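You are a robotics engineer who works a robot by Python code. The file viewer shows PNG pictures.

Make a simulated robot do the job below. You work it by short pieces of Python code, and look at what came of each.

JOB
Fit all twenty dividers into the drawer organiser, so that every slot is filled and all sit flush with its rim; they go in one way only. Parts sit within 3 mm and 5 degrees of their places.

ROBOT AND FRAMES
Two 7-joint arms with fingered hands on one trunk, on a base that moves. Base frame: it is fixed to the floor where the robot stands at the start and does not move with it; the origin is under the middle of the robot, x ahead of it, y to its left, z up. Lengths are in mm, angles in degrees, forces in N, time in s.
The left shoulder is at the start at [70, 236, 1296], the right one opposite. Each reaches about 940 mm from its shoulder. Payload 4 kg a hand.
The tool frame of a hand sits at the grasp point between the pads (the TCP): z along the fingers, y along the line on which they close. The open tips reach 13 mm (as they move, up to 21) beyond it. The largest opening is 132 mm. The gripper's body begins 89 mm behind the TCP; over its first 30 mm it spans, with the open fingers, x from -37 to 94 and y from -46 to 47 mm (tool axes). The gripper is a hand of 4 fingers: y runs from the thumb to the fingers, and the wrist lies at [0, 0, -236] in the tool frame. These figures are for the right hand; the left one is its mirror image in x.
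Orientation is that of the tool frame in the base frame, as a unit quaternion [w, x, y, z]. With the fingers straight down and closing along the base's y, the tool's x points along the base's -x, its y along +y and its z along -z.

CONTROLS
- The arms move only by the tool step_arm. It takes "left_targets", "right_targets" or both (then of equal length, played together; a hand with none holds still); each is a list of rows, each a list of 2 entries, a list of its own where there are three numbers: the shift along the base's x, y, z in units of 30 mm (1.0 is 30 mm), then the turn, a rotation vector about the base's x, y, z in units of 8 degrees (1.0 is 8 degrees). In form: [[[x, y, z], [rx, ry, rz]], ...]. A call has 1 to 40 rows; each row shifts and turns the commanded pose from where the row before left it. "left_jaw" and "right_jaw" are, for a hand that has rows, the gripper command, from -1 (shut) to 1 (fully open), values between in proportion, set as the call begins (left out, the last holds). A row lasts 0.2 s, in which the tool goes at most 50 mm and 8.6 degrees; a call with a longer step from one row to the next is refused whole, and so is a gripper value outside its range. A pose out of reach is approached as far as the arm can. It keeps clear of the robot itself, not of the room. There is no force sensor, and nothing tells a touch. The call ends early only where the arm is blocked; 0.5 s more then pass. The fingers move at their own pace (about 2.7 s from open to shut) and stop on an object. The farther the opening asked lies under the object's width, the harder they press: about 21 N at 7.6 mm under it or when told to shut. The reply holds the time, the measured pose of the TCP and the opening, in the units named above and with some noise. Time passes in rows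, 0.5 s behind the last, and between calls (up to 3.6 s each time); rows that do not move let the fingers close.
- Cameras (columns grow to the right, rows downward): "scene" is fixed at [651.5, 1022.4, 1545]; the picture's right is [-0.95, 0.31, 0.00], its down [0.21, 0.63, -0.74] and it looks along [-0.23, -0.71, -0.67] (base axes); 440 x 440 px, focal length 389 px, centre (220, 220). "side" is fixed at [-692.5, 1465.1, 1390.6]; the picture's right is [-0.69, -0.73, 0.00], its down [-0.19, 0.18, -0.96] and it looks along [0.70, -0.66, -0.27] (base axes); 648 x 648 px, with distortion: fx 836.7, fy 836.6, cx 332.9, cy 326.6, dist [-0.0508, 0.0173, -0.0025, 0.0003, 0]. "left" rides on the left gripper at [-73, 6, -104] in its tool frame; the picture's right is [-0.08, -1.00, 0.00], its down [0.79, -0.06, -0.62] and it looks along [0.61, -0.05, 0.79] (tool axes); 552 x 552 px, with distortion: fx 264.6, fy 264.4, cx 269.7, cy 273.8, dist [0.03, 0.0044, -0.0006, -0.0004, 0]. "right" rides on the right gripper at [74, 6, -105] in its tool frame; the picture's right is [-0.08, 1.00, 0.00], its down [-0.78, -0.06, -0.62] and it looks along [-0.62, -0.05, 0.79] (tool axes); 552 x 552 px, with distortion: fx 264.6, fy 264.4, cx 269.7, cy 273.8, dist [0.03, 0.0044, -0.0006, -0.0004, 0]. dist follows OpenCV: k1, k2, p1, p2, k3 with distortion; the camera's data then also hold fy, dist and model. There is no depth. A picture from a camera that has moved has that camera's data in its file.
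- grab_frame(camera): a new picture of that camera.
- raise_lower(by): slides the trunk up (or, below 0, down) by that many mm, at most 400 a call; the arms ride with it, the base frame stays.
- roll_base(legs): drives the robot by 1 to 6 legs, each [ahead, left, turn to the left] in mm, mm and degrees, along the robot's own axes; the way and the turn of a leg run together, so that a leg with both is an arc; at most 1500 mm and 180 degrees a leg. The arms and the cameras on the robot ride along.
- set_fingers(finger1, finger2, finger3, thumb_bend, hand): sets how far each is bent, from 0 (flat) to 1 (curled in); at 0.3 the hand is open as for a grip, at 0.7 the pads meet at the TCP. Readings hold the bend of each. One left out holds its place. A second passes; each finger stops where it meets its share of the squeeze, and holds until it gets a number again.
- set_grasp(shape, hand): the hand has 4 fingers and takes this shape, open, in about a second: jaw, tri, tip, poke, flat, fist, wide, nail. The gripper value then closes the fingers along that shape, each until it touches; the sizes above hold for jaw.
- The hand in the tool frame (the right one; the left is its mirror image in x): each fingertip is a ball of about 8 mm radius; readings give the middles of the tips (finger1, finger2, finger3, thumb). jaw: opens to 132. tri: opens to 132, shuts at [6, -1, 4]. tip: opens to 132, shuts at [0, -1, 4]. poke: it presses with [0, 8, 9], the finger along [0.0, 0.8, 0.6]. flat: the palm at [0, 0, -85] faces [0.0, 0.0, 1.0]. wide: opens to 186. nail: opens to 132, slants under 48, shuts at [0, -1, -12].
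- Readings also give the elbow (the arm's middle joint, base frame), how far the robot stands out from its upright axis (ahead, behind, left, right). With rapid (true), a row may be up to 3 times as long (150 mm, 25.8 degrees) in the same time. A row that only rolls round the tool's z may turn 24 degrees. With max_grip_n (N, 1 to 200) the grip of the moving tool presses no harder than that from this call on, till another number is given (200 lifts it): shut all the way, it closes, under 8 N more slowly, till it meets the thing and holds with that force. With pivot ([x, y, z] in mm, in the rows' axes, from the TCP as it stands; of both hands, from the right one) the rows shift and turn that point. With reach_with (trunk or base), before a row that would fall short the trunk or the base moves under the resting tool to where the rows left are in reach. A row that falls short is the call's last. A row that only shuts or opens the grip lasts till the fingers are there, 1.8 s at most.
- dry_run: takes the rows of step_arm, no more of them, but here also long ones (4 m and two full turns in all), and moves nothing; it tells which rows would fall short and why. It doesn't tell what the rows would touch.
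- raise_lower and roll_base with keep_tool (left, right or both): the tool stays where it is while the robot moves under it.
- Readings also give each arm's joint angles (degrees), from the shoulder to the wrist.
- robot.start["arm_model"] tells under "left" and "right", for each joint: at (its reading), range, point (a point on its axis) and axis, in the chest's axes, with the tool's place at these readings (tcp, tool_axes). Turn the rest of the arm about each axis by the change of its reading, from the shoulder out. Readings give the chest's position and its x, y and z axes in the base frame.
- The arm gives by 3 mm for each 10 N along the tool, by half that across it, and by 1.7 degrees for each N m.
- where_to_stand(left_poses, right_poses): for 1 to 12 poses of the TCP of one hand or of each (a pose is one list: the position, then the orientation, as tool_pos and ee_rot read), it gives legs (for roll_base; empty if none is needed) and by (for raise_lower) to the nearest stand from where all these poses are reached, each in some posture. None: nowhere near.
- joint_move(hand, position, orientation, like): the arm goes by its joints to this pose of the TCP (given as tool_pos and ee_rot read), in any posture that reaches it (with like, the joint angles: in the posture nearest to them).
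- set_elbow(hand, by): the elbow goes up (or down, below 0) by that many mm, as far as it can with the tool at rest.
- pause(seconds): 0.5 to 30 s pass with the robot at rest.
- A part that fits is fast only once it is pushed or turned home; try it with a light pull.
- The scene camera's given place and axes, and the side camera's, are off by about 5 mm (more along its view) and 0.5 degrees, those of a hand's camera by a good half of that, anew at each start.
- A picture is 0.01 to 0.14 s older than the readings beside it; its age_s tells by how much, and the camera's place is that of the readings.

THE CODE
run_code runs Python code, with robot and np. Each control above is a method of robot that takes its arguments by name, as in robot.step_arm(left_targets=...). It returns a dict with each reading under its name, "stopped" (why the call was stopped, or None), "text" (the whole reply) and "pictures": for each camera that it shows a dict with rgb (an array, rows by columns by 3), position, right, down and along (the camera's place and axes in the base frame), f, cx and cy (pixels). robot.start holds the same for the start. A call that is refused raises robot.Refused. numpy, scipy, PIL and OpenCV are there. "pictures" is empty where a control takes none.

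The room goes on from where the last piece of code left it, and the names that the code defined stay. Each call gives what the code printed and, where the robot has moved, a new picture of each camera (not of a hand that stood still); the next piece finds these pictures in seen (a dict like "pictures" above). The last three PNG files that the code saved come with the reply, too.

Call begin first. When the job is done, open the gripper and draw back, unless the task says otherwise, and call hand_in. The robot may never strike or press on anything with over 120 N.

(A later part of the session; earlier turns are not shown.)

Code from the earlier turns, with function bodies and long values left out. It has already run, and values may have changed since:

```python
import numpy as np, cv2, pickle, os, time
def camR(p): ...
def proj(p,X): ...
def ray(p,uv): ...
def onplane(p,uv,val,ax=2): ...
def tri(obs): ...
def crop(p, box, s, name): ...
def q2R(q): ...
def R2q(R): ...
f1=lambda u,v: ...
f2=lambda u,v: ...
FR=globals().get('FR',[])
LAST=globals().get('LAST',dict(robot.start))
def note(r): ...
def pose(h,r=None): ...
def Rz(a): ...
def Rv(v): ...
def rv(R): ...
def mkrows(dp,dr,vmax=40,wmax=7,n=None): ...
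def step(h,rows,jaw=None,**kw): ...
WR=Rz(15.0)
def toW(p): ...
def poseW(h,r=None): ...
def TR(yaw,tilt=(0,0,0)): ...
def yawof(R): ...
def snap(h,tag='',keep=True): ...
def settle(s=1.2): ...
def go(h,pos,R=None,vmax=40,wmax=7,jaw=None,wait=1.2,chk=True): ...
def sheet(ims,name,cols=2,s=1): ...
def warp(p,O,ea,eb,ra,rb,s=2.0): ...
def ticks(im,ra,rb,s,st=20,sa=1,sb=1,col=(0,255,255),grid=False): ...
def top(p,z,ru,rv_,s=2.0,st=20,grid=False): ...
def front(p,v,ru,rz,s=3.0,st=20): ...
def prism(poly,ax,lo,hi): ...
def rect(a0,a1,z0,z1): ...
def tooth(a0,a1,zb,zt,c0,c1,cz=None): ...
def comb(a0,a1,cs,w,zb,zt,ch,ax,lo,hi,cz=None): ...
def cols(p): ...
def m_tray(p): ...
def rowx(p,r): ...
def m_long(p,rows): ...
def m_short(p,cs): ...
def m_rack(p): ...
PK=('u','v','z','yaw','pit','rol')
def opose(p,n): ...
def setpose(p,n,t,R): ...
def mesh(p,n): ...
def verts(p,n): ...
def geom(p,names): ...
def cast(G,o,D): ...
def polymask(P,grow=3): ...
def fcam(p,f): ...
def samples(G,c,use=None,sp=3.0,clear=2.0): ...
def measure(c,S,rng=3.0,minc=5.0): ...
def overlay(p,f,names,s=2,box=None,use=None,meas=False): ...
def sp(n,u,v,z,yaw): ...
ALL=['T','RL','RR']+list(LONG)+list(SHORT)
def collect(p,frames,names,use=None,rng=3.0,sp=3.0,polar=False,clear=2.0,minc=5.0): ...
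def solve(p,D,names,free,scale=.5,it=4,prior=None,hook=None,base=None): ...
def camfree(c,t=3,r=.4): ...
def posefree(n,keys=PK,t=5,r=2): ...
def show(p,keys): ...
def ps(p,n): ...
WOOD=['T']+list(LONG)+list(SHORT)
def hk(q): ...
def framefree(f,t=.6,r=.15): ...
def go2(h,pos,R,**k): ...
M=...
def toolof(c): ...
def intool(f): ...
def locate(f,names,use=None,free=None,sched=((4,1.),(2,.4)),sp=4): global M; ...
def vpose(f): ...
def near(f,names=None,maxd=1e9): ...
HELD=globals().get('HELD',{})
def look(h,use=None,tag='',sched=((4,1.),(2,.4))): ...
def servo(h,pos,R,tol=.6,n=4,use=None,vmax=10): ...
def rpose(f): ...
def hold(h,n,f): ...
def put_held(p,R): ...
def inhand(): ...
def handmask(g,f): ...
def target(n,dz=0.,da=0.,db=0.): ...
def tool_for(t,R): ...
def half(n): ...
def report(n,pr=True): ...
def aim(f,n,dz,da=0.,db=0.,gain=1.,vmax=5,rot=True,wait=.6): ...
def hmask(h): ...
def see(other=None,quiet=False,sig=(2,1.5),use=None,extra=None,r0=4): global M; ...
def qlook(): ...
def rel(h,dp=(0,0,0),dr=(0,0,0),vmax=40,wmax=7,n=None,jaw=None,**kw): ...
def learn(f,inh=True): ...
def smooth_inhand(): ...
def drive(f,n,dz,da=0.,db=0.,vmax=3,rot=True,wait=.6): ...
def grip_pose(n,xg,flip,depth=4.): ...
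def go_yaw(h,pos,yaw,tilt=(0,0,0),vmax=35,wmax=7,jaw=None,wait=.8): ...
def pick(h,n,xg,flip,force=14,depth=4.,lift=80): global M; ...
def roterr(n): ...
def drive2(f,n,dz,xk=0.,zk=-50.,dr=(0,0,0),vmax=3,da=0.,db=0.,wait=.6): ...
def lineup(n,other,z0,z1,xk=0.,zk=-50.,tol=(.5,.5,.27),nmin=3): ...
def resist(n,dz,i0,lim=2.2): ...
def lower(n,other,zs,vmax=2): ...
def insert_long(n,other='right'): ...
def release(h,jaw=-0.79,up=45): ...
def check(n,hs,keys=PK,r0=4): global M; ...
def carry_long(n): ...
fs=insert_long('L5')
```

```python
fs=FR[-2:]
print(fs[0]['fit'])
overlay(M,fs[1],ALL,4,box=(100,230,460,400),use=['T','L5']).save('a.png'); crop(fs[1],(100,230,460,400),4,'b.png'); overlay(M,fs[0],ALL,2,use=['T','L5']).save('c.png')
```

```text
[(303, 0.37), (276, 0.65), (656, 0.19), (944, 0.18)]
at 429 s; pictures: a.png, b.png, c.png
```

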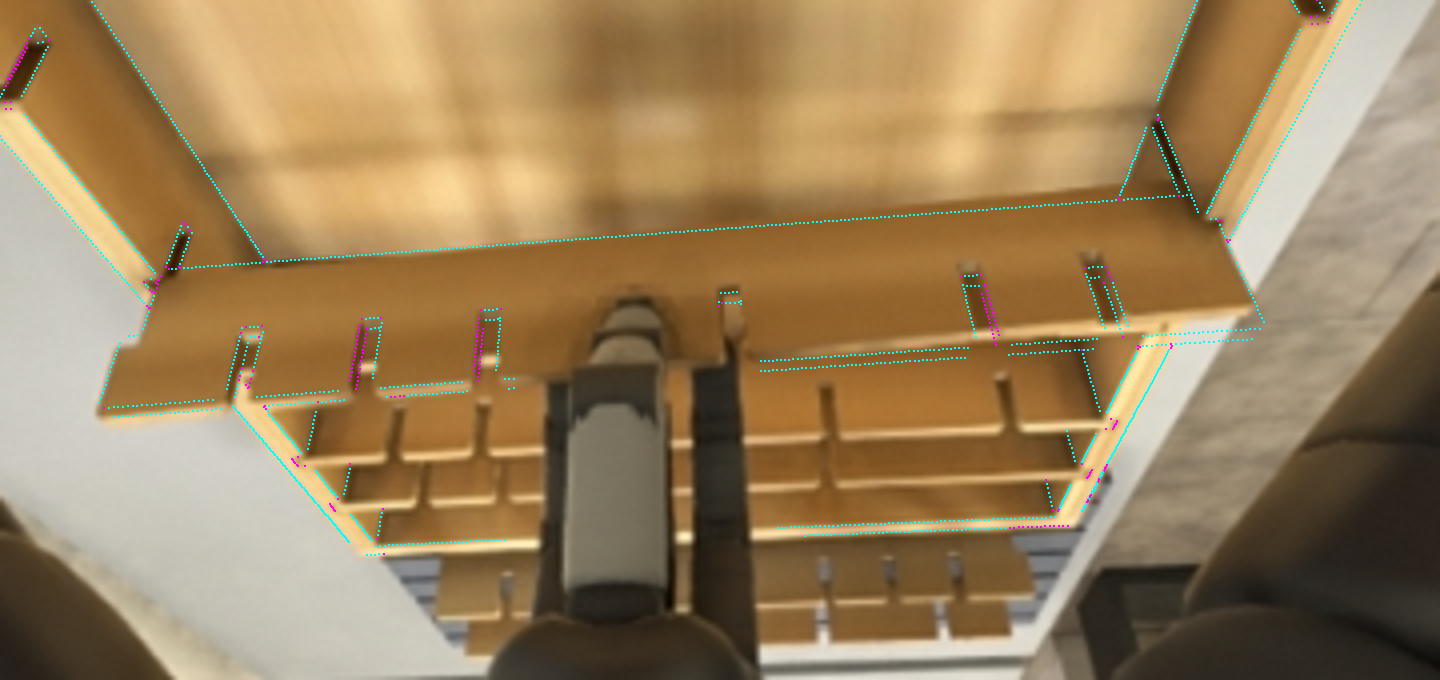

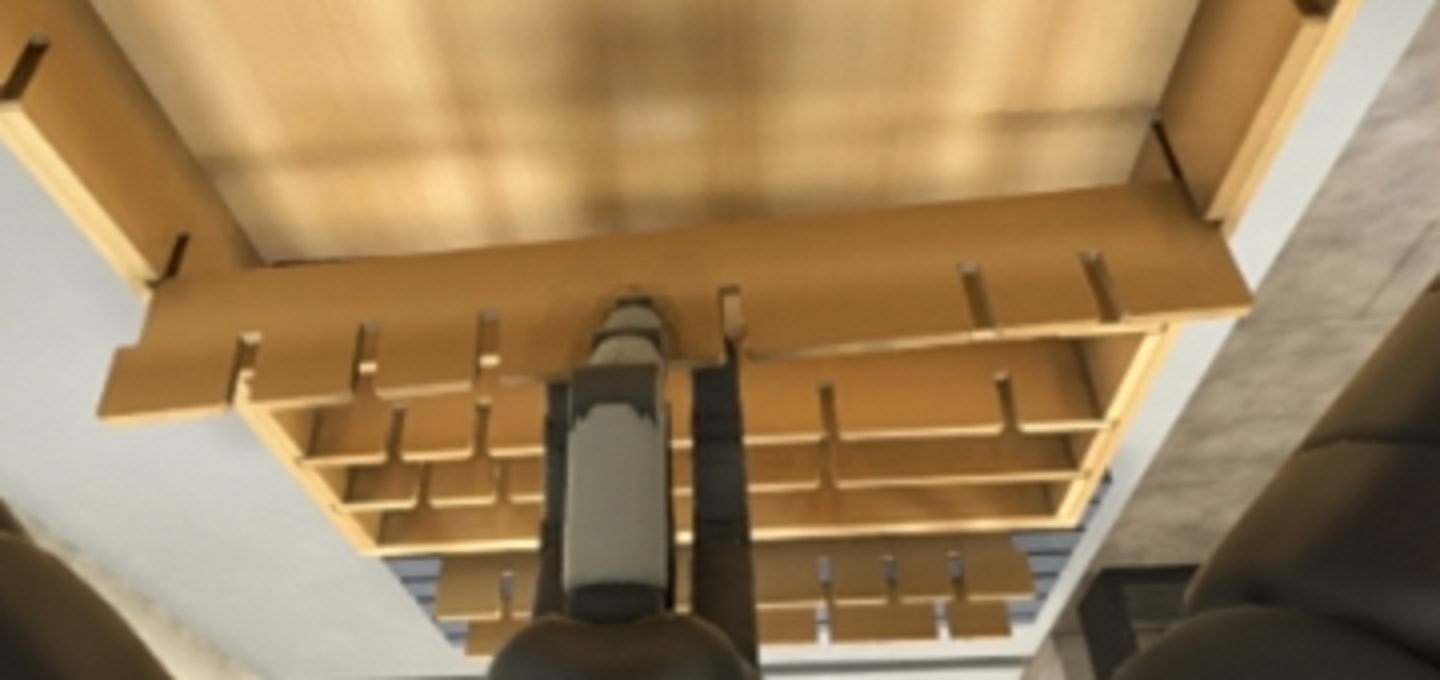

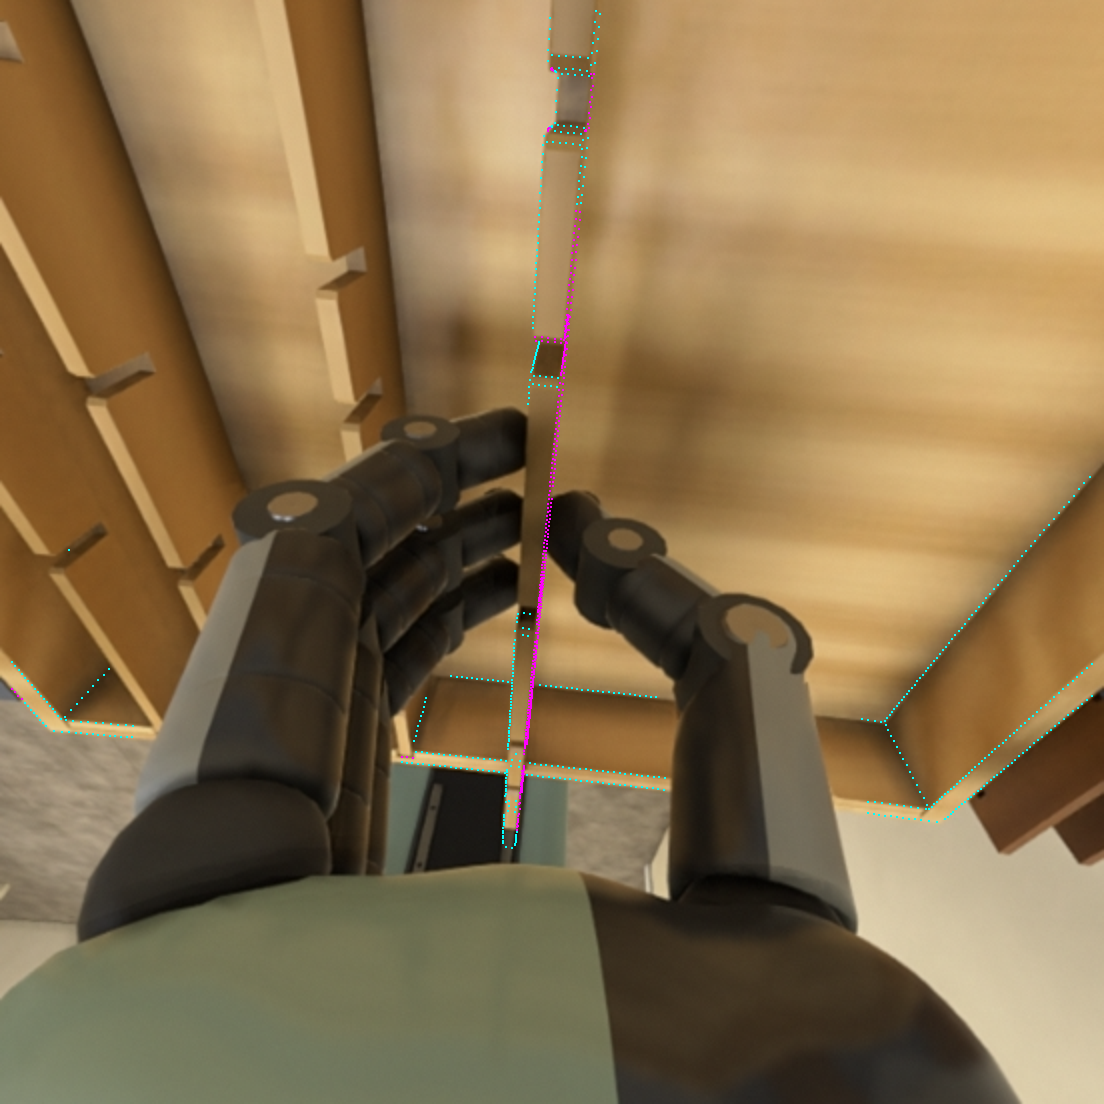

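```python
lib13 = r'''
def fitpart(fs,n,starts,sig,r0):
    """best of several starting poses; starts: turns about the grip point in the part's axes"""
    t,R=opose(M,n); piv=vpose(fs[0])[0]+vpose(fs[0])[1]@np.array([0,0,4.5]); best=None; names=[k for k in ALL if np.abs(opose(M,k)[0]-t)[1]<260 or k=='T']
    fre=posefree(n,PK,*sig)
    for s in starts:
        q=dict(M); Q=Rv(R@np.asarray(s,float)); setpose(q,n,piv+Q@(t-piv),Q@R); base={k:q[k] for k in fre}
        for rng,sc in((r0,1.),(3,.6)):
            D=collect(q,fs,names,use=[n],rng=rng,sp=3.5,clear=1.5); q,i3=solve(q,D,names,fre,sc,2,base=base)
        score=sum(float((np.minimum(S['g']/20,1)*np.exp(-.5*(S['r']/.3)**2)).sum()) for S in D)/1.
        meds=[np.median(np.abs(S['r'])) for S in D]
        if best is None or score>best[0]: best=(score,q)
        if s is starts[0] and meds[-1]<.2 and max(meds)<.33: break
    return best[1]
STARTS=[(0,0,0),(0,1.2,0),(0,-1.2,0),(0,2.5,0),(0,-2.5,0),(2,0,0),(-2,0,0)]
def see(other=None,quiet=False,sig=(2,1.5),use=None,extra=None,r0=4):
    global M
    h,n=HELD['h'],HELD['n']; f=snap(h,'held '+n); f['mask']=hmask(h); put_held(*rpose(f))
    st=use or [k for k in WOOD if k!=n]; inf=locate(f,ALL,use=st,sched=((4,1.),(2.5,.5))); put_held(*vpose(f)); fs=[f]
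    if other:
        g=snap(other,'watch '+n); g['mask']=hmask(other)|handmask(g,f); i2=locate(g,ALL,use=st,sched=((4,1.),(2.5,.5))); fs.append(g)
    M=fitpart(fs,n,STARTS if other else STARTS[:1],sig,r0)
    fre=posefree(n,PK,*sig); base={k:M[k] for k in fre}
    for x in fs: fre.update(framefree(x,1,.15)); base.update({k:0 for k in framefree(x)})
    fre.update(extra or {})
    for rng,sc in((2.5,.5),(2,.35)):
        D=collect(M,fs,ALL,use=[n],rng=rng,sp=2.5,clear=1.5); k=len(D); D+=collect(M,fs,ALL,use=st,rng=2,sp=3.5)
        M,i3=solve(M,D,ALL,fre,sc,2,base=base)
    hold(h,n,f); f['piece']=opose(M,n); f['fit']=[(len(S['r']),round(float(np.median(np.abs(S['r']))),2)) for S in D]; f['sd']=np.array([i3['sd'][n+'.'+k] for k in PK])
    if not quiet: print(' see',f['fit'],'inhand',inhand(),'sd',f['sd'])
    if other and max(m for _,m in f['fit'])>.42: raise RuntimeError('poor fit %s'%f['fit'])
    return fs
def smooth_inhand(): pass
'''
open('lib13.py','w').write(lib13); exec(lib13)
fs=see('right'); report('L5'); settle(2); fs=see('right'); report('L5')
overlay(M,fs[1],ALL,4,box=(100,230,460,400),use=['T','L5']).save('a.png')
```

```text
see [(207, 0.25), (304, 0.15), (654, 0.18), (957, 0.19)] inhand [11.47  0.18 -0.89  3.97 -3.76 -0.25] sd [0.14 0.13 0.16 0.05 0.07 0.36]
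  L5 bottom -end [ 2.   0.3 30.9] +end [ 1.4 -2.4 50.8] | top -end [-0.8  0.5 30.8] +end [-1.4 -2.2 50.7]
 see [(207, 0.26), (301, 0.15), (654, 0.19), (955, 0.18)] inhand [11.45  0.17 -0.91  4.01 -3.77 -0.24] sd [0.14 0.13 0.16 0.05 0.07 0.34]
  L5 bottom -end [ 2.1  0.3 30.9] +end [ 1.5 -2.4 50.8] | top -end [-0.8  0.6 30.8] +end [-1.3 -2.2 50.8]
at 431 s; pictures: scene, side, a.png
```

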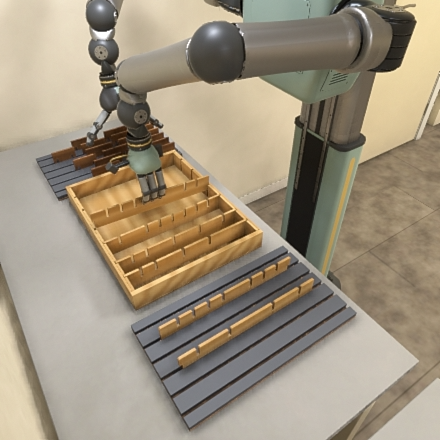

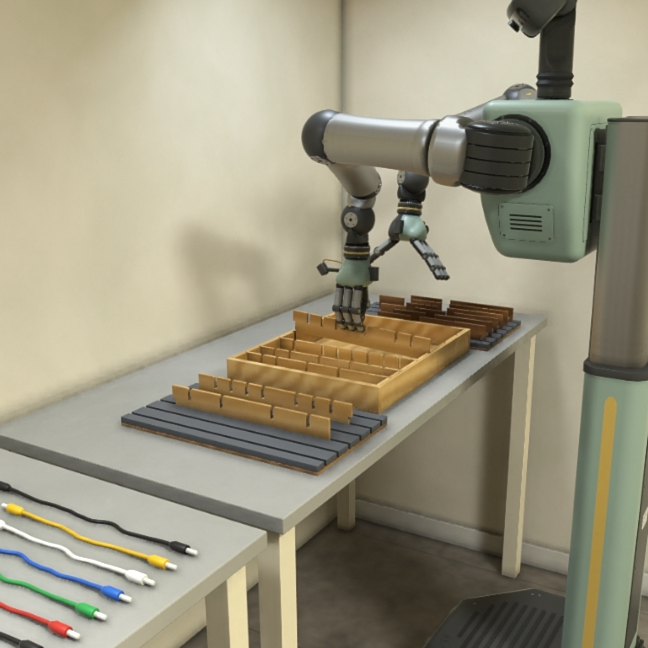

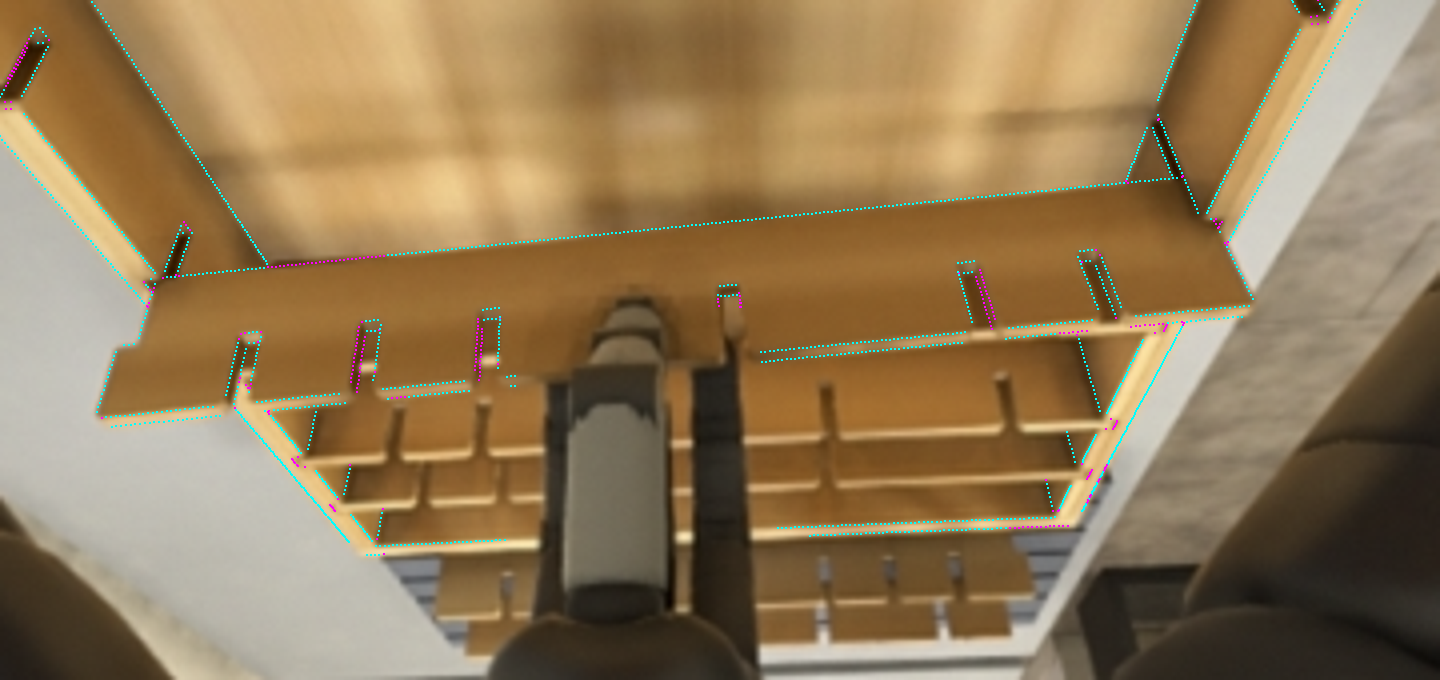

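```python
rel('left',(-1.4,.9,1),(0,0,.4)); settle(.6); fs=see('right'); E=report('L5')
if E[1,0]<.6:
    rel('left',(0,0,-2),(0,1.5,0),n=4); settle(.6); fs=see('right'); E=report('L5')
```

```text
see [(350, 0.21), (302, 0.15), (669, 0.18), (959, 0.18)] inhand [11.43  0.04 -1.01  3.56 -4.25 -0.12] sd [0.14 0.12 0.15 0.05 0.07 0.28]
  L5 bottom -end [ 1.5  0.9 30.5] +end [ 0.7  0.4 52.8] | top -end [-1.7  0.7 30.4] +end [-2.4  0.1 52.7]
at 432 s; pictures: scene, side
```

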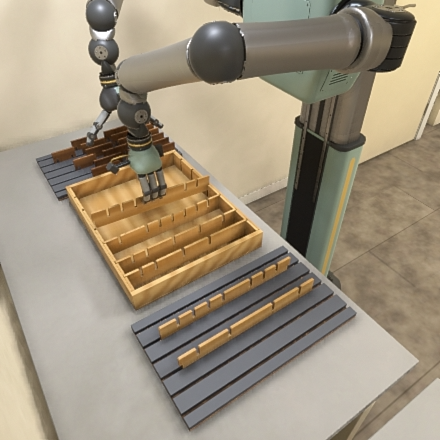

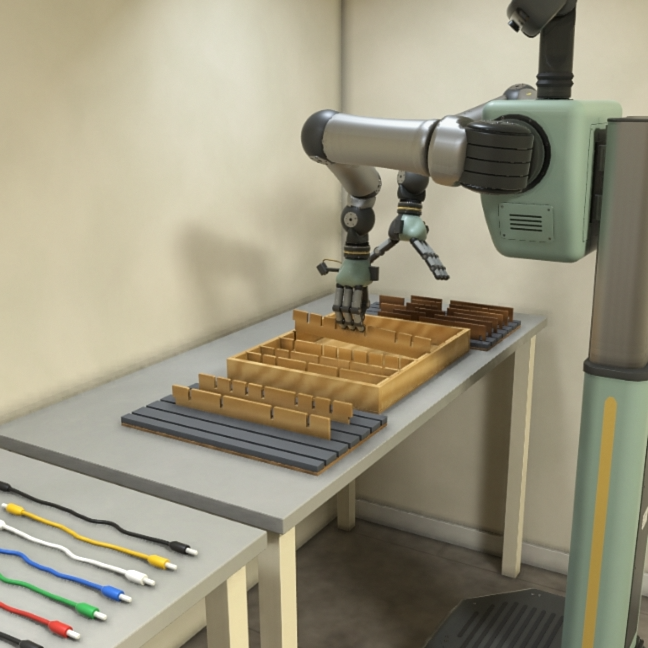

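```python
rel('left',(0.2,-.3,-1),(0,1.7,0),n=4); settle(.6); fs=see('right'); E=report('L5')
e=roterr('L5'); print(e)
rel('left',(0.6 if E[1,0]<0 else 0,0,-3),(0,min(1.7,e[1]),0),n=4); settle(.6); fs=see('right'); E=report('L5')
```

```text
see [(358, 0.19), (312, 0.13), (649, 0.17), (948, 0.18)] inhand [11.42  0.07 -0.99  3.26 -4.43 -0.07] sd [0.14 0.11 0.15 0.05 0.07 0.27]
  L5 bottom -end [ 0.2  1.1 34.5] +end [-0.   0.4 46.7] | top -end [-1.6  0.6 34.4] +end [-1.8 -0.2 46.6]
[-0.65  1.98  0.12]
 see [(355, 0.24), (316, 0.11), (649, 0.18), (951, 0.18)] inhand [11.39 -0.06 -0.92  3.23 -5.   -0.49] sd [0.13 0.11 0.15 0.05 0.07 0.28]
  L5 bottom -end [-0.2  1.3 34.9] +end [-0.2  1.  41.7] | top -end [-1.1  0.6 34.9] +end [-1.2  0.3 41.7]
at 436 s; pictures: scene, left, side
```

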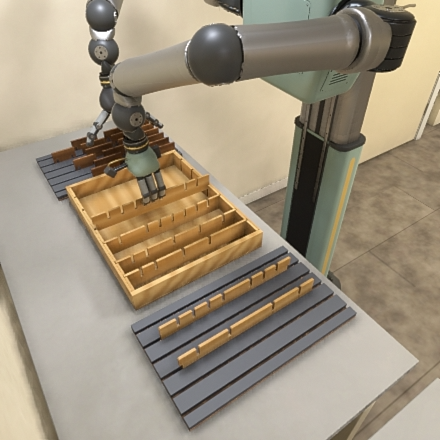

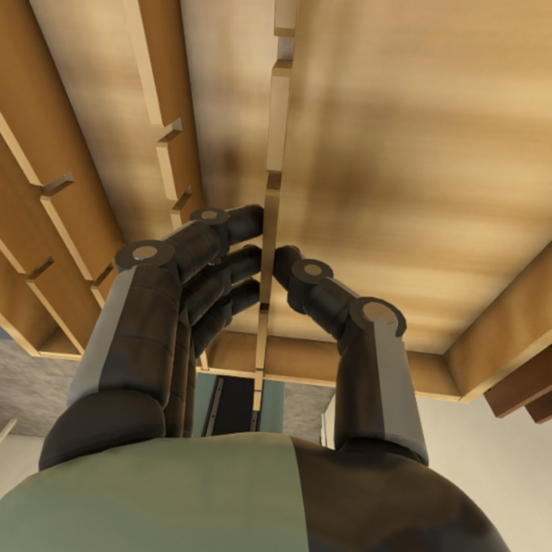

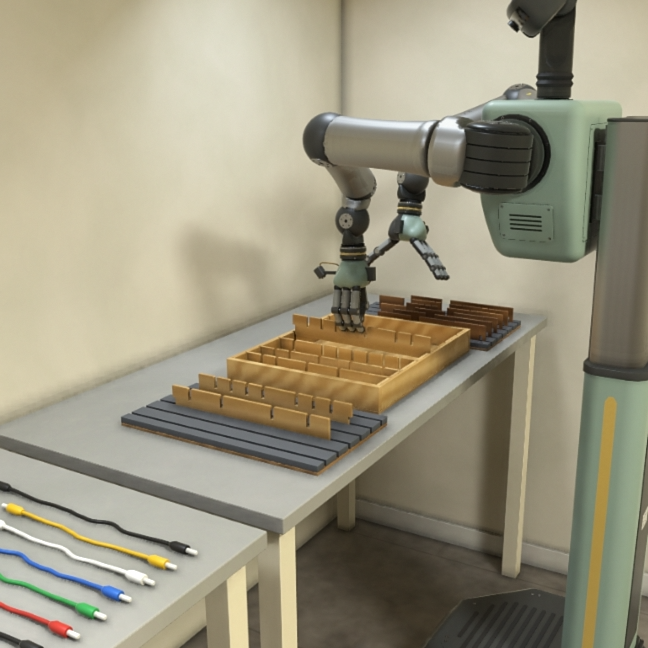

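```python
rel('left',(0.4,-.6,-8),(0.5,0.6,0),n=5); settle(.6); fs=see('right'); E=report('L5')
fs=lower('L5','right',[26,19,8,1.0])
crop(fs[1],(100,190,460,380),4,'a.png')
```

```text
see [(356, 0.25), (269, 0.11), (634, 0.17), (972, 0.18)] inhand [11.42 -0.05 -0.88  3.11 -4.5  -0.38] sd [0.13 0.12 0.16 0.05 0.07 0.27]
  L5 bottom -end [ 0.1  0.7 30. ] +end [ 0.1 -0.3 31. ] | top -end [-0.  -0.4 30. ] +end [-0.  -1.4 31. ]
  L5 bottom -end [-0.5  0.9 25.3] +end [-0.5 -0.4 24.8] | top -end [-0.4 -0.3 25.3] +end [-0.4 -1.6 24.8]
  L5 bottom -end [ 0.5  1.2 15.7] +end [ 0.4  0.6 23.8] | top -end [-0.7 -0.3 15.7] +end [-0.8 -0.9 23.7]
Traceback (most recent call last):
  File "code42", line 3, in <module>
    fs=lower('L5','right',[26,19,8,1.0])
RuntimeError: resistance [-0.09  0.04  0.05 -0.36 -1.26 -0.18]
at 441 s; pictures: scene, left, side
```

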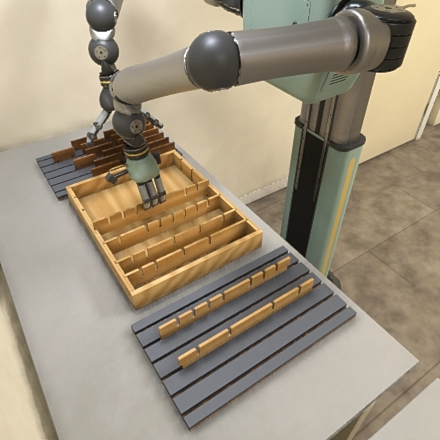

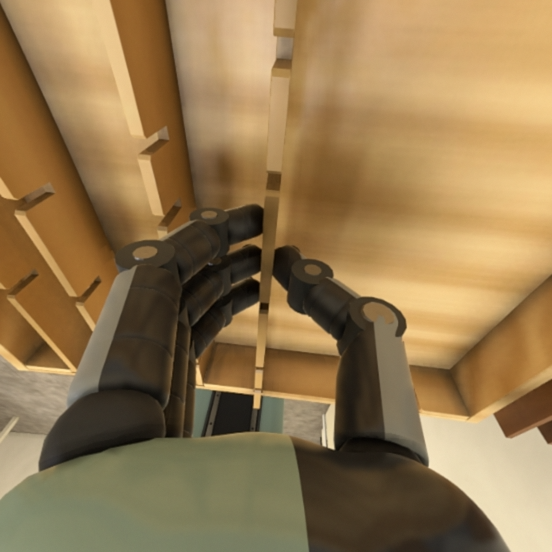

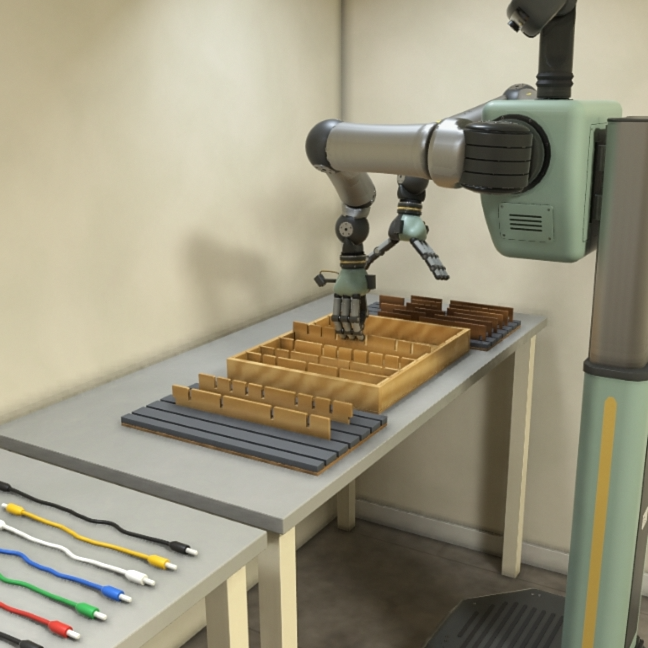

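```python
e=roterr('L5'); print(e)
rel('left',(0,.5,0),(e[0],0,0),n=3); settle(.6); fs=see('right'); E=report('L5')
rel('left',(0,0,-4),(0,0,0),n=3); settle(.6); fs=see('right'); E=report('L5')
```

```text
[-1.75  1.28  0.08]
 see [(364, 0.23), (288, 0.11), (610, 0.21), (1005, 0.18)] inhand [11.27 -0.04 -0.84  2.24 -5.06 -0.66] sd [0.13 0.12 0.16 0.05 0.08 0.27]
  L5 bottom -end [-0.2  0.7 17.7] +end [-0.2  0.8 19.4] | top -end [-0.4  0.2 17.7] +end [-0.4  0.2 19.4]
 see [(363, 0.23), (283, 0.11), (603, 0.2), (1005, 0.18)] inhand [11.22 -0.06 -0.93  2.2  -4.54 -0.67] sd [0.14 0.12 0.16 0.05 0.08 0.27]
  L5 bottom -end [-0.4  0.7 16.2] +end [-0.4  0.7 14.8] | top -end [-0.2  0.1 16.2] +end [-0.2  0.1 14.8]
at 444 s; pictures: scene, left, side
```

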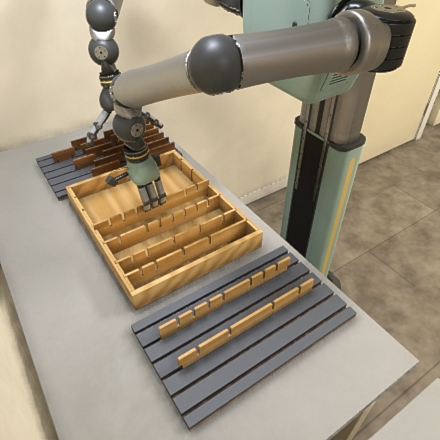

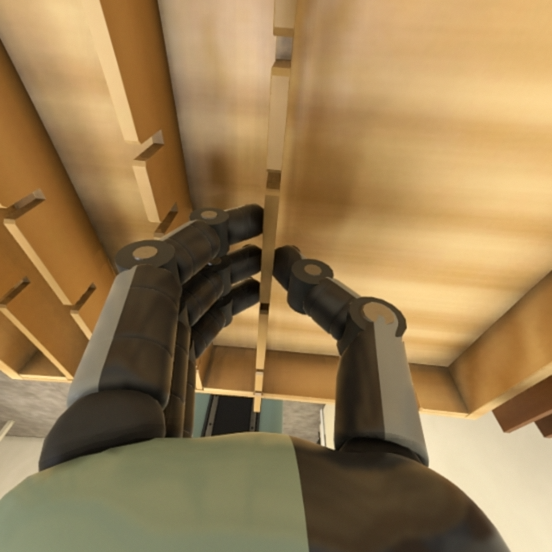

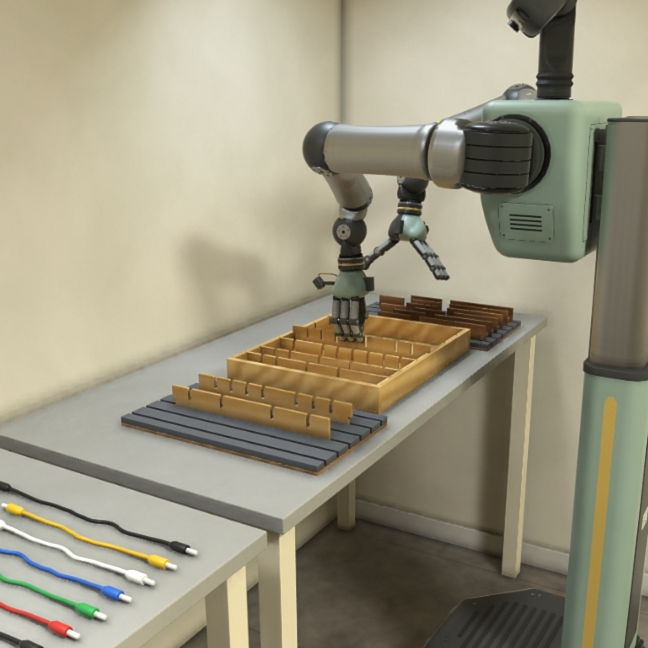

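```python
rel('left',(0.3,-.3,-8),vmax=2); settle(.6); fs=see('right',quiet=True); E=report('L5')
rel('left',(0,0,.5-E[:,2].mean()),vmax=2); settle(.6); fs=see('right'); E=report('L5')
release('left'); fs=check('L5',['left','right'])
rel('left',(0,0,40))
go('right',[590,-250,970],TR(91,(12,0,0)))
fs=pick('left','L2',10,True,force=21,depth=5,lift=30)
for i in range(3):
    settle(3); fs=see(); print(LAST['left_grip_width'],LAST['left_fingertips'])
```

```text
L5 bottom -end [-0.3  0.6  9.7] +end [-0.3  0.7  5.5] | top -end [ 0.3 -0.1  9.7] +end [0.3 0.1 5.5]
 see [(332, 0.23), (252, 0.15), (546, 0.21), (1028, 0.19)] inhand [11.24  0.05 -0.95  2.8  -4.55 -0.68] sd [0.14 0.12 0.18 0.05 0.09 0.28]
  L5 bottom -end [-0.5  0.1  0.9] +end [-0.5  0.3 -0.4] | top -end [-0.4  0.   0.9] +end [-0.4  0.2 -0.4]
 check [(267, 0.24), (297, 0.13)]
  L5 bottom -end [-0.4  0.3 -0. ] +end [-0.4  0.4 -0.2] | top -end [-0.4  0.1 -0. ] +end [-0.4  0.2 -0.2]
 at grip [-1.35 -0.74 -0.95] [ 0.09  0.   -0.25] 13.7
 gripped 0.1 [[-23.1, 8.8, 4.4], [-0.5, 8.8, 5.8], [23.1, 8.7, 5.2], [-0.2, -9.7, 3.2]] [11.55  0.17 -6.56  0.56  0.42 -0.1 ]
 see [(294, 0.12), (424, 0.16)] inhand [11.55  1.28 -5.21  2.85  0.49  0.52] sd [0.25 0.13 0.38 0.05 0.26 0.52]
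 see [(593, 0.1), (436, 0.15)] inhand [11.17  1.24 -5.56  3.64  0.32  0.52] sd [0.18 0.14 0.35 0.04 0.22 0.15]
0.0 [[-23.1, 8.8, 4.4], [-0.5, 8.8, 5.8], [23.1, 8.7, 5.2], [-0.2, -9.7, 3.2]]
 see [(355, 0.13), (434, 0.15)] inhand [10.73  0.81 -5.83  3.15  0.73  0.51] sd [0.14 0.14 0.25 0.04 0.19 0.28]
0.0 [[-23.1, 7.5, 4.5], [-0.5, 8.8, 5.8], [23.1, 8.7, 5.2], [-0.2, -9.7, 3.2]]
 see [(352, 0.13), (433, 0.16)] inhand [10.69  0.8  -5.82  3.15  0.79  0.51] sd [0.14 0.14 0.28 0.04 0.2  0.28]
0.0 [[-23.1, 7.5, 4.5], [-0.5, 8.8, 5.8], [23.1, 8.7, 5.2], [-0.2, -9.7, 3.2]]
at 483 s; pictures: scene, right, left, side
```

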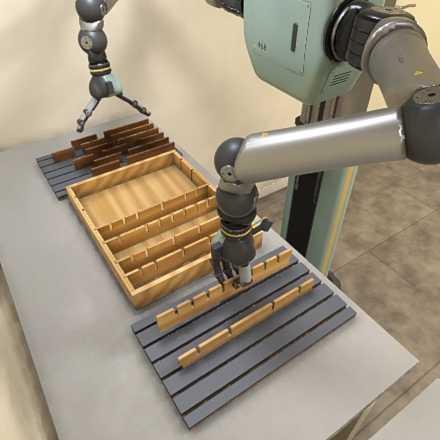

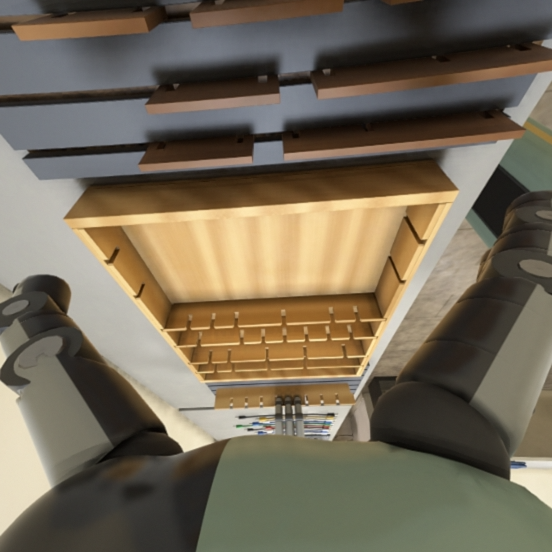

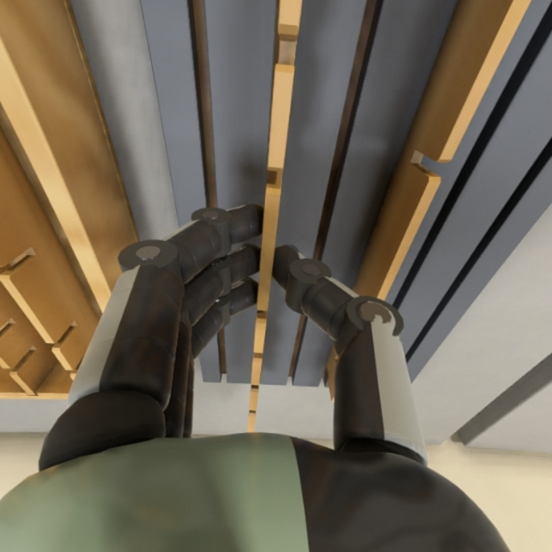

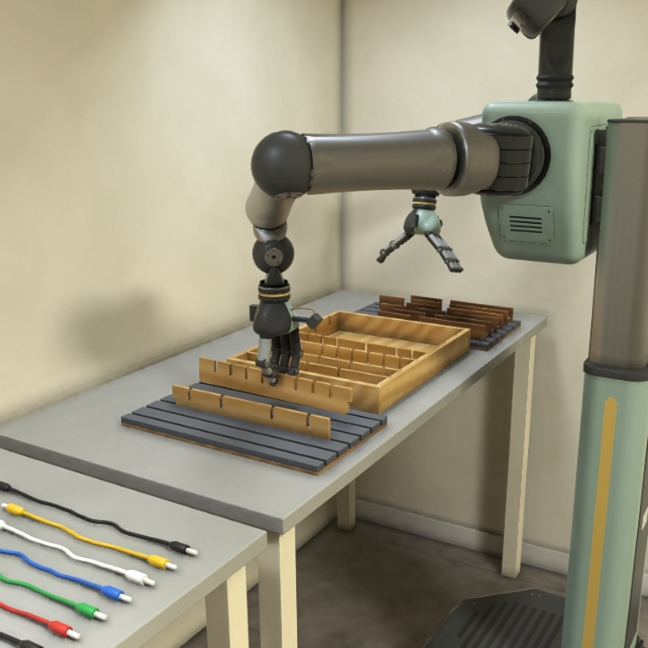

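```python
rel('left',(0,0,50),vmax=15)
carry_long('L2')
fs=insert_long('L2')
crop(fs[1],(100,190,460,380),4,'a.png')
```

```text
see [(361, 0.28), (346, 0.12), (1006, 0.15), (1229, 0.17)] inhand [10.73  0.84 -5.65  2.55 -0.23  1.43] sd [0.1  0.1  0.12 0.04 0.06 0.29]
  L2 bottom -end [ 1.4  3.1 74.2] +end [ 1.3 -2.1 80.1] | top -end [ 0.6  2.3 74.2] +end [ 0.5 -2.8 80.1]
 lined up after 3 fit [(370, 0.22), (319, 0.11), (958, 0.16), (1219, 0.16)] inhand [10.76  0.83 -5.69  1.88 -0.28  1.47] rot [-0.01  0.18  0.06]
  L2 bottom -end [ 0.8  0.1 56.6] +end [ 0.8 -0.3 57.6] | top -end [ 0.6  0.1 56.6] +end [ 0.6 -0.3 57.6]
  L2 bottom -end [ 1.2  0.4 46. ] +end [ 1.2  0.5 44.1] | top -end [ 1.5  0.2 46. ] +end [ 1.4  0.3 44.1]
  L2 bottom -end [ 0.1  0.5 37.1] +end [ 0.1  0.8 35.7] | top -end [ 0.3  0.6 37.1] +end [ 0.3  0.8 35.7]
  L2 bottom -end [ 0.4  0.4 31.4] +end [ 0.4  0.8 29.5] | top -end [ 0.6  0.6 31.4] +end [ 0.6  1.1 29.5]
  L2 bottom -end [ 0.4  0.4 30.2] +end [ 0.4 -0.1 28.6] | top -end [ 0.6  0.5 30.2] +end [ 0.6  0.  28.6]
  L2 bottom -end [ 0.5  0.3 20.2] +end [ 0.5  0.4 18.6] | top -end [ 0.7 -0.2 20.2] +end [ 0.7  0.  18.6]
  L2 bottom -end [0.1 0.2 8.2] +end [0.1 0.5 7. ] | top -end [0.2 0.4 8.2] +end [0.2 0.7 7. ]
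  L2 bottom -end [ 0.1 -0.3  1.2] +end [ 0.1  0.1 -0.1] | top -end [0.3 0.3 1.1] +end [ 0.3  0.7 -0.1]
at 517 s; pictures: scene, left, side, a.png
```

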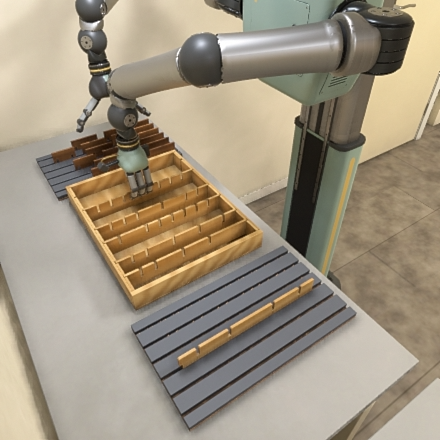

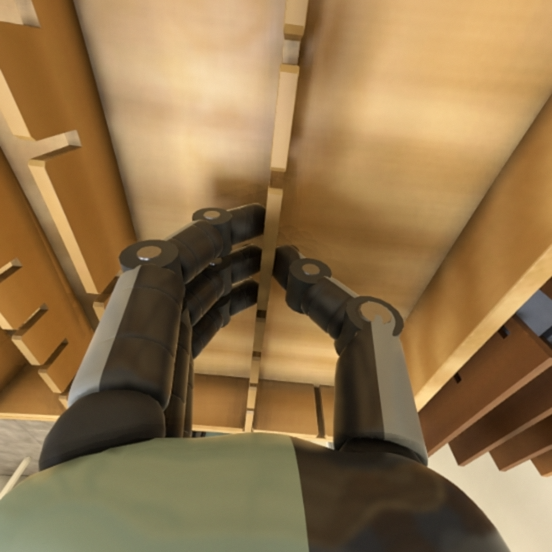

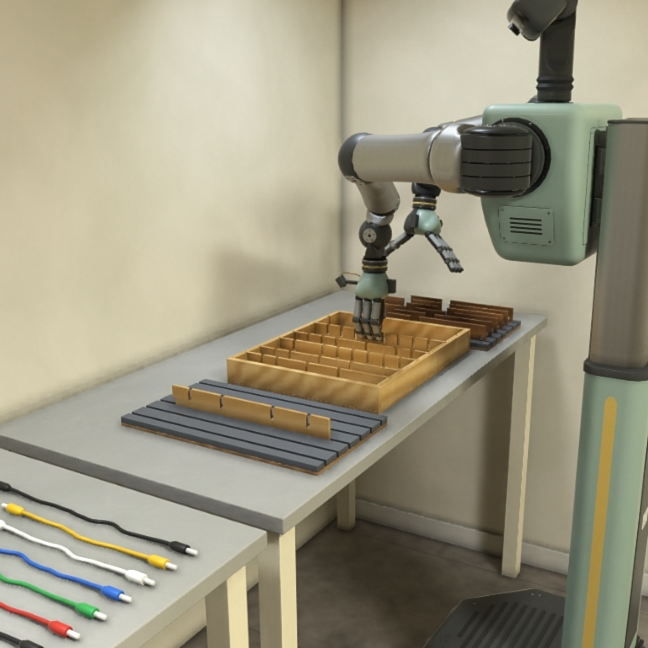

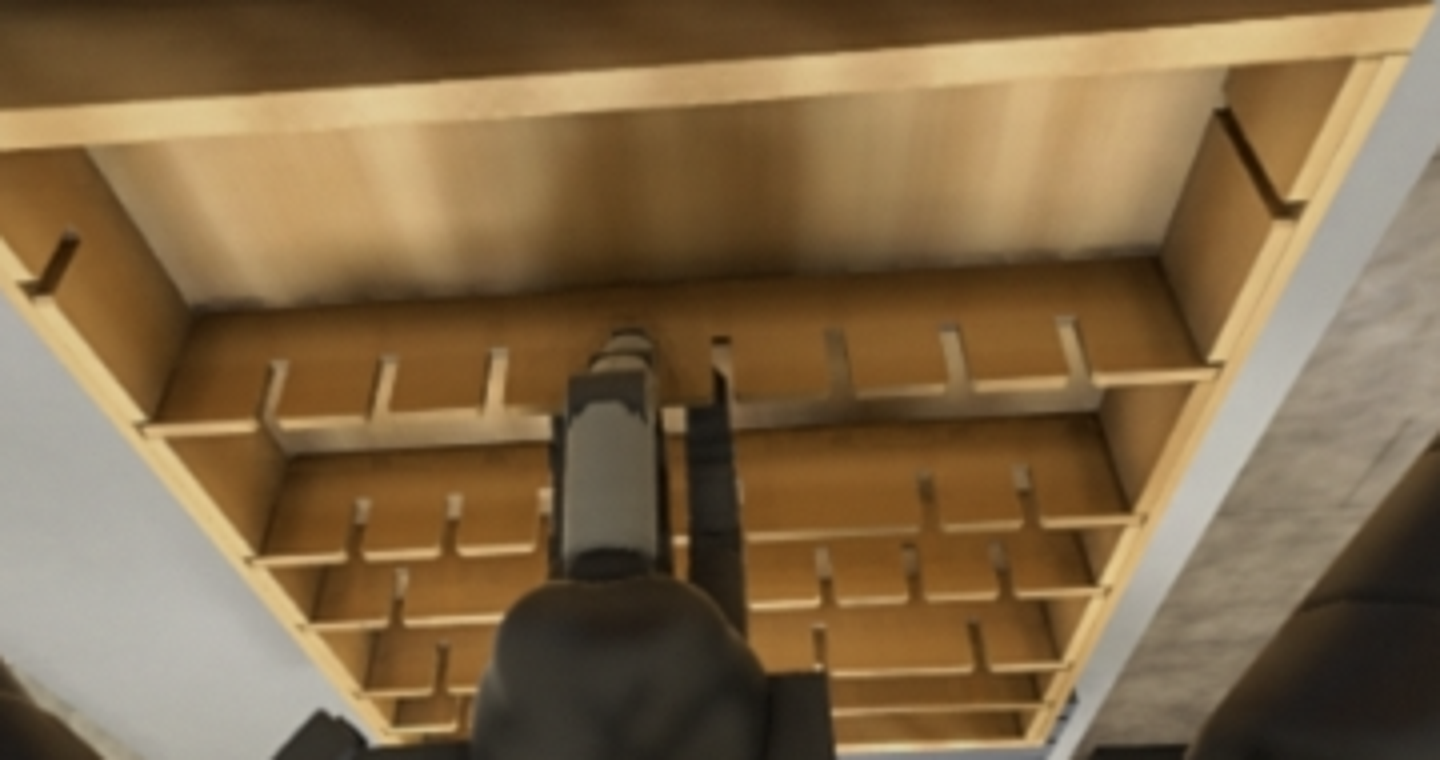

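```python
release('left'); fs=check('L2',['left','right'])
p,R=poseW('left'); t=target('L4')[0]
r=robot.dry_run(left_targets=mkrows(WR@(np.array([t[0],t[1],p[2]])-p),[0,0,0],n=2)+mkrows([0,0,845-p[2]],[0,0,0],n=2)); print(r['text'])
rel('left',(0,0,40))
go('right',[590,-305,980],TR(91,(12,0,0)))
fs=pick('left','L4',0,False,force=21,depth=5)
carry_long('L4')
fs=insert_long('L4')
crop(fs[1],(100,190,460,380),4,'a.png')
```

```text
check [(258, 0.17), (311, 0.13)]
  L2 bottom -end [0.2 0.5 0.2] +end [ 0.2  0.2 -0.1] | top -end [0.2 0.3 0.2] +end [ 0.2  0.1 -0.1]
left hand would fall short: row 2, 3 (row 2: joint 2, 5 at its end (1 is at the shoulder); short by 33.0 mm and 0.0 degrees; no clear posture reaches the last pose from here; it does with the base 0.0 mm ahead and -100.0 to the left; it does with the tool turned by [-14.0, -5.0, 0.0] degrees about the base axes; with reach_with the robot looks for a place from which the rows are in reach)
left fingertips at the last pose, as now bent (base frame): [[635.0, 48.0, 841.0], [613.0, 41.0, 841.0], [592.0, 34.0, 841.0], [623.0, 10.0, 841.0]]
 at grip [-0.55  0.07  0.23] [ 0.07  0.09 -0.16] 14.2
 gripped 2.0 [[-23.7, 7.7, 4.7], [0.2, 7.6, 4.0], [22.2, 8.0, 4.4], [0.3, -10.2, 2.7]] [-0.89 -0.33 -5.22  0.09  0.02 -0.1 ]
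 see [(325, 0.11), (180, 0.26)] inhand [-0.92  0.12 -4.69  1.96  0.48  0.04] sd [0.74 0.49 0.75 0.1  0.27 0.49]
Traceback (most recent call last):
  File "code46", line 8, in <module>
    carry_long('L4')
    ~~~~~~~~~~^^^^^^
  File "code35", line 5, in carry_long
    pt,Rt=tool_for(*target(n,78)); go('left',pt+[0,0,10],Rt,vmax=25,wait=0,chk=False); go('left',pt,Rt,vmax=10)
                                                                                       ~~^^^^^^^^^^^^^^^^^^^^^^
RuntimeError: go fell short [ 605.2  -110.19  934.7 ] 26.1 0.7 clock: 548.4
left_tool_pos: [613.1, 50.2, 934.7]
left_ee_rot: [0.005, -0.142, 0.99, 0.012]
left_grip_width: 2.1
left_shape: jaw
left_bend: [0.7, 0.7, 0.7, 0.69]
left_fingertips: [[-23.7, 7.7, 4.7], [0.2, 7.6, 4.0], [22.2, 8.0, 4.4], [0.3, -10.2, 2.7]]
left_joint angles: [89.4, -22.4, -99.2, 55.1, -83.2, 3.6, -101.2]
left_elbow: [442.9, 270.0, 1287.3]
left hand out of reach, approached as far as th
at 550 s; pictures: scene, right, left, side
```

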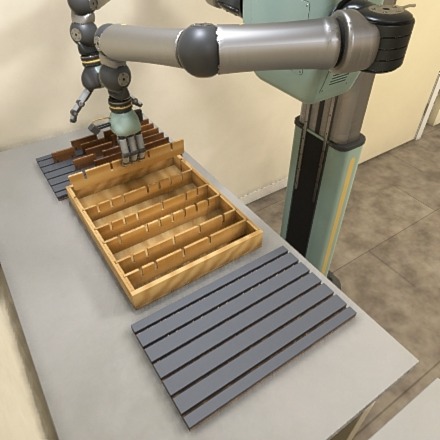

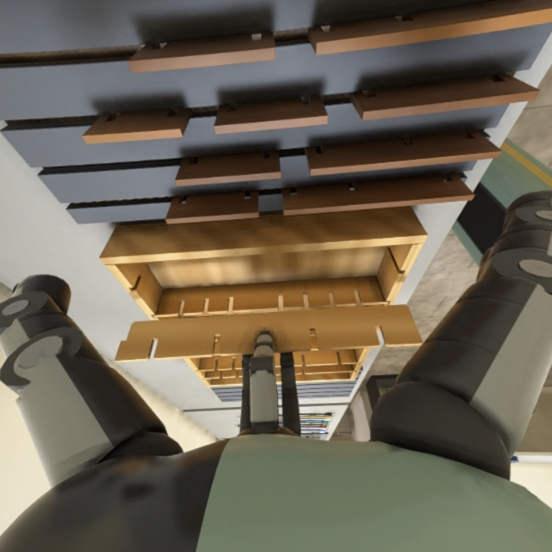

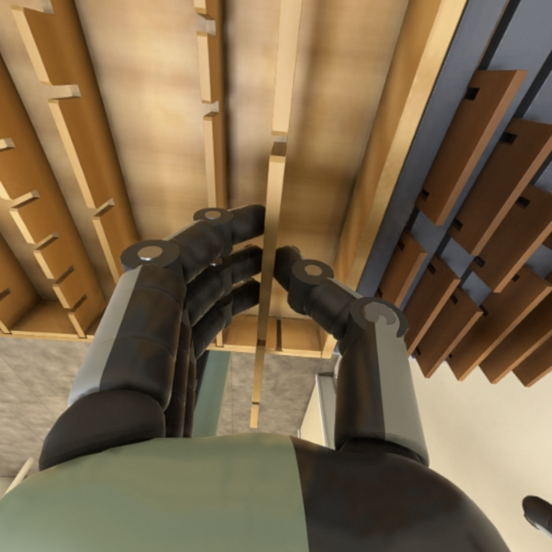

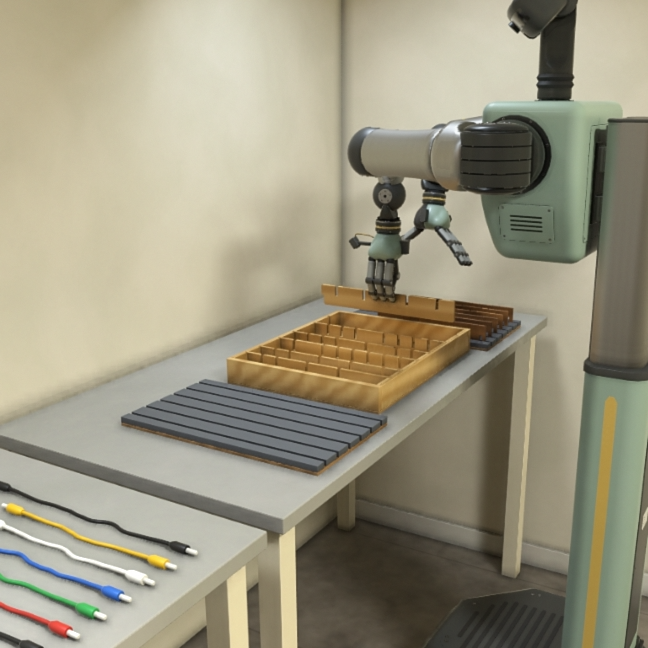

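```python
r0=toW(robot.start['pictures']['right'])
print('right wall foot',onplane(r0,[(150,22),(190,108)],0))
print('elbow',WR.T@np.array(LAST['right_elbow']),LAST['stands out'])
go('left',[603,-20,950],TR(1),vmax=20)
go('right',[590,-215,990],TR(91,(12,0,0)))
print('elbow',WR.T@np.array(LAST['right_elbow']),LAST['stands out'])
```

```text
right wall foot [[  71.94 -638.09    0.  ]
 [ 324.11 -637.      0.  ]]
elbow [ 331.62 -480.19 1343.5 ] [585.0, 288.0, 307.0, 633.0]
elbow [ 372.34 -454.56 1360.8 ] [588.0, 288.0, 296.0, 610.0]
at 555 s; pictures: scene, right, left, side
```

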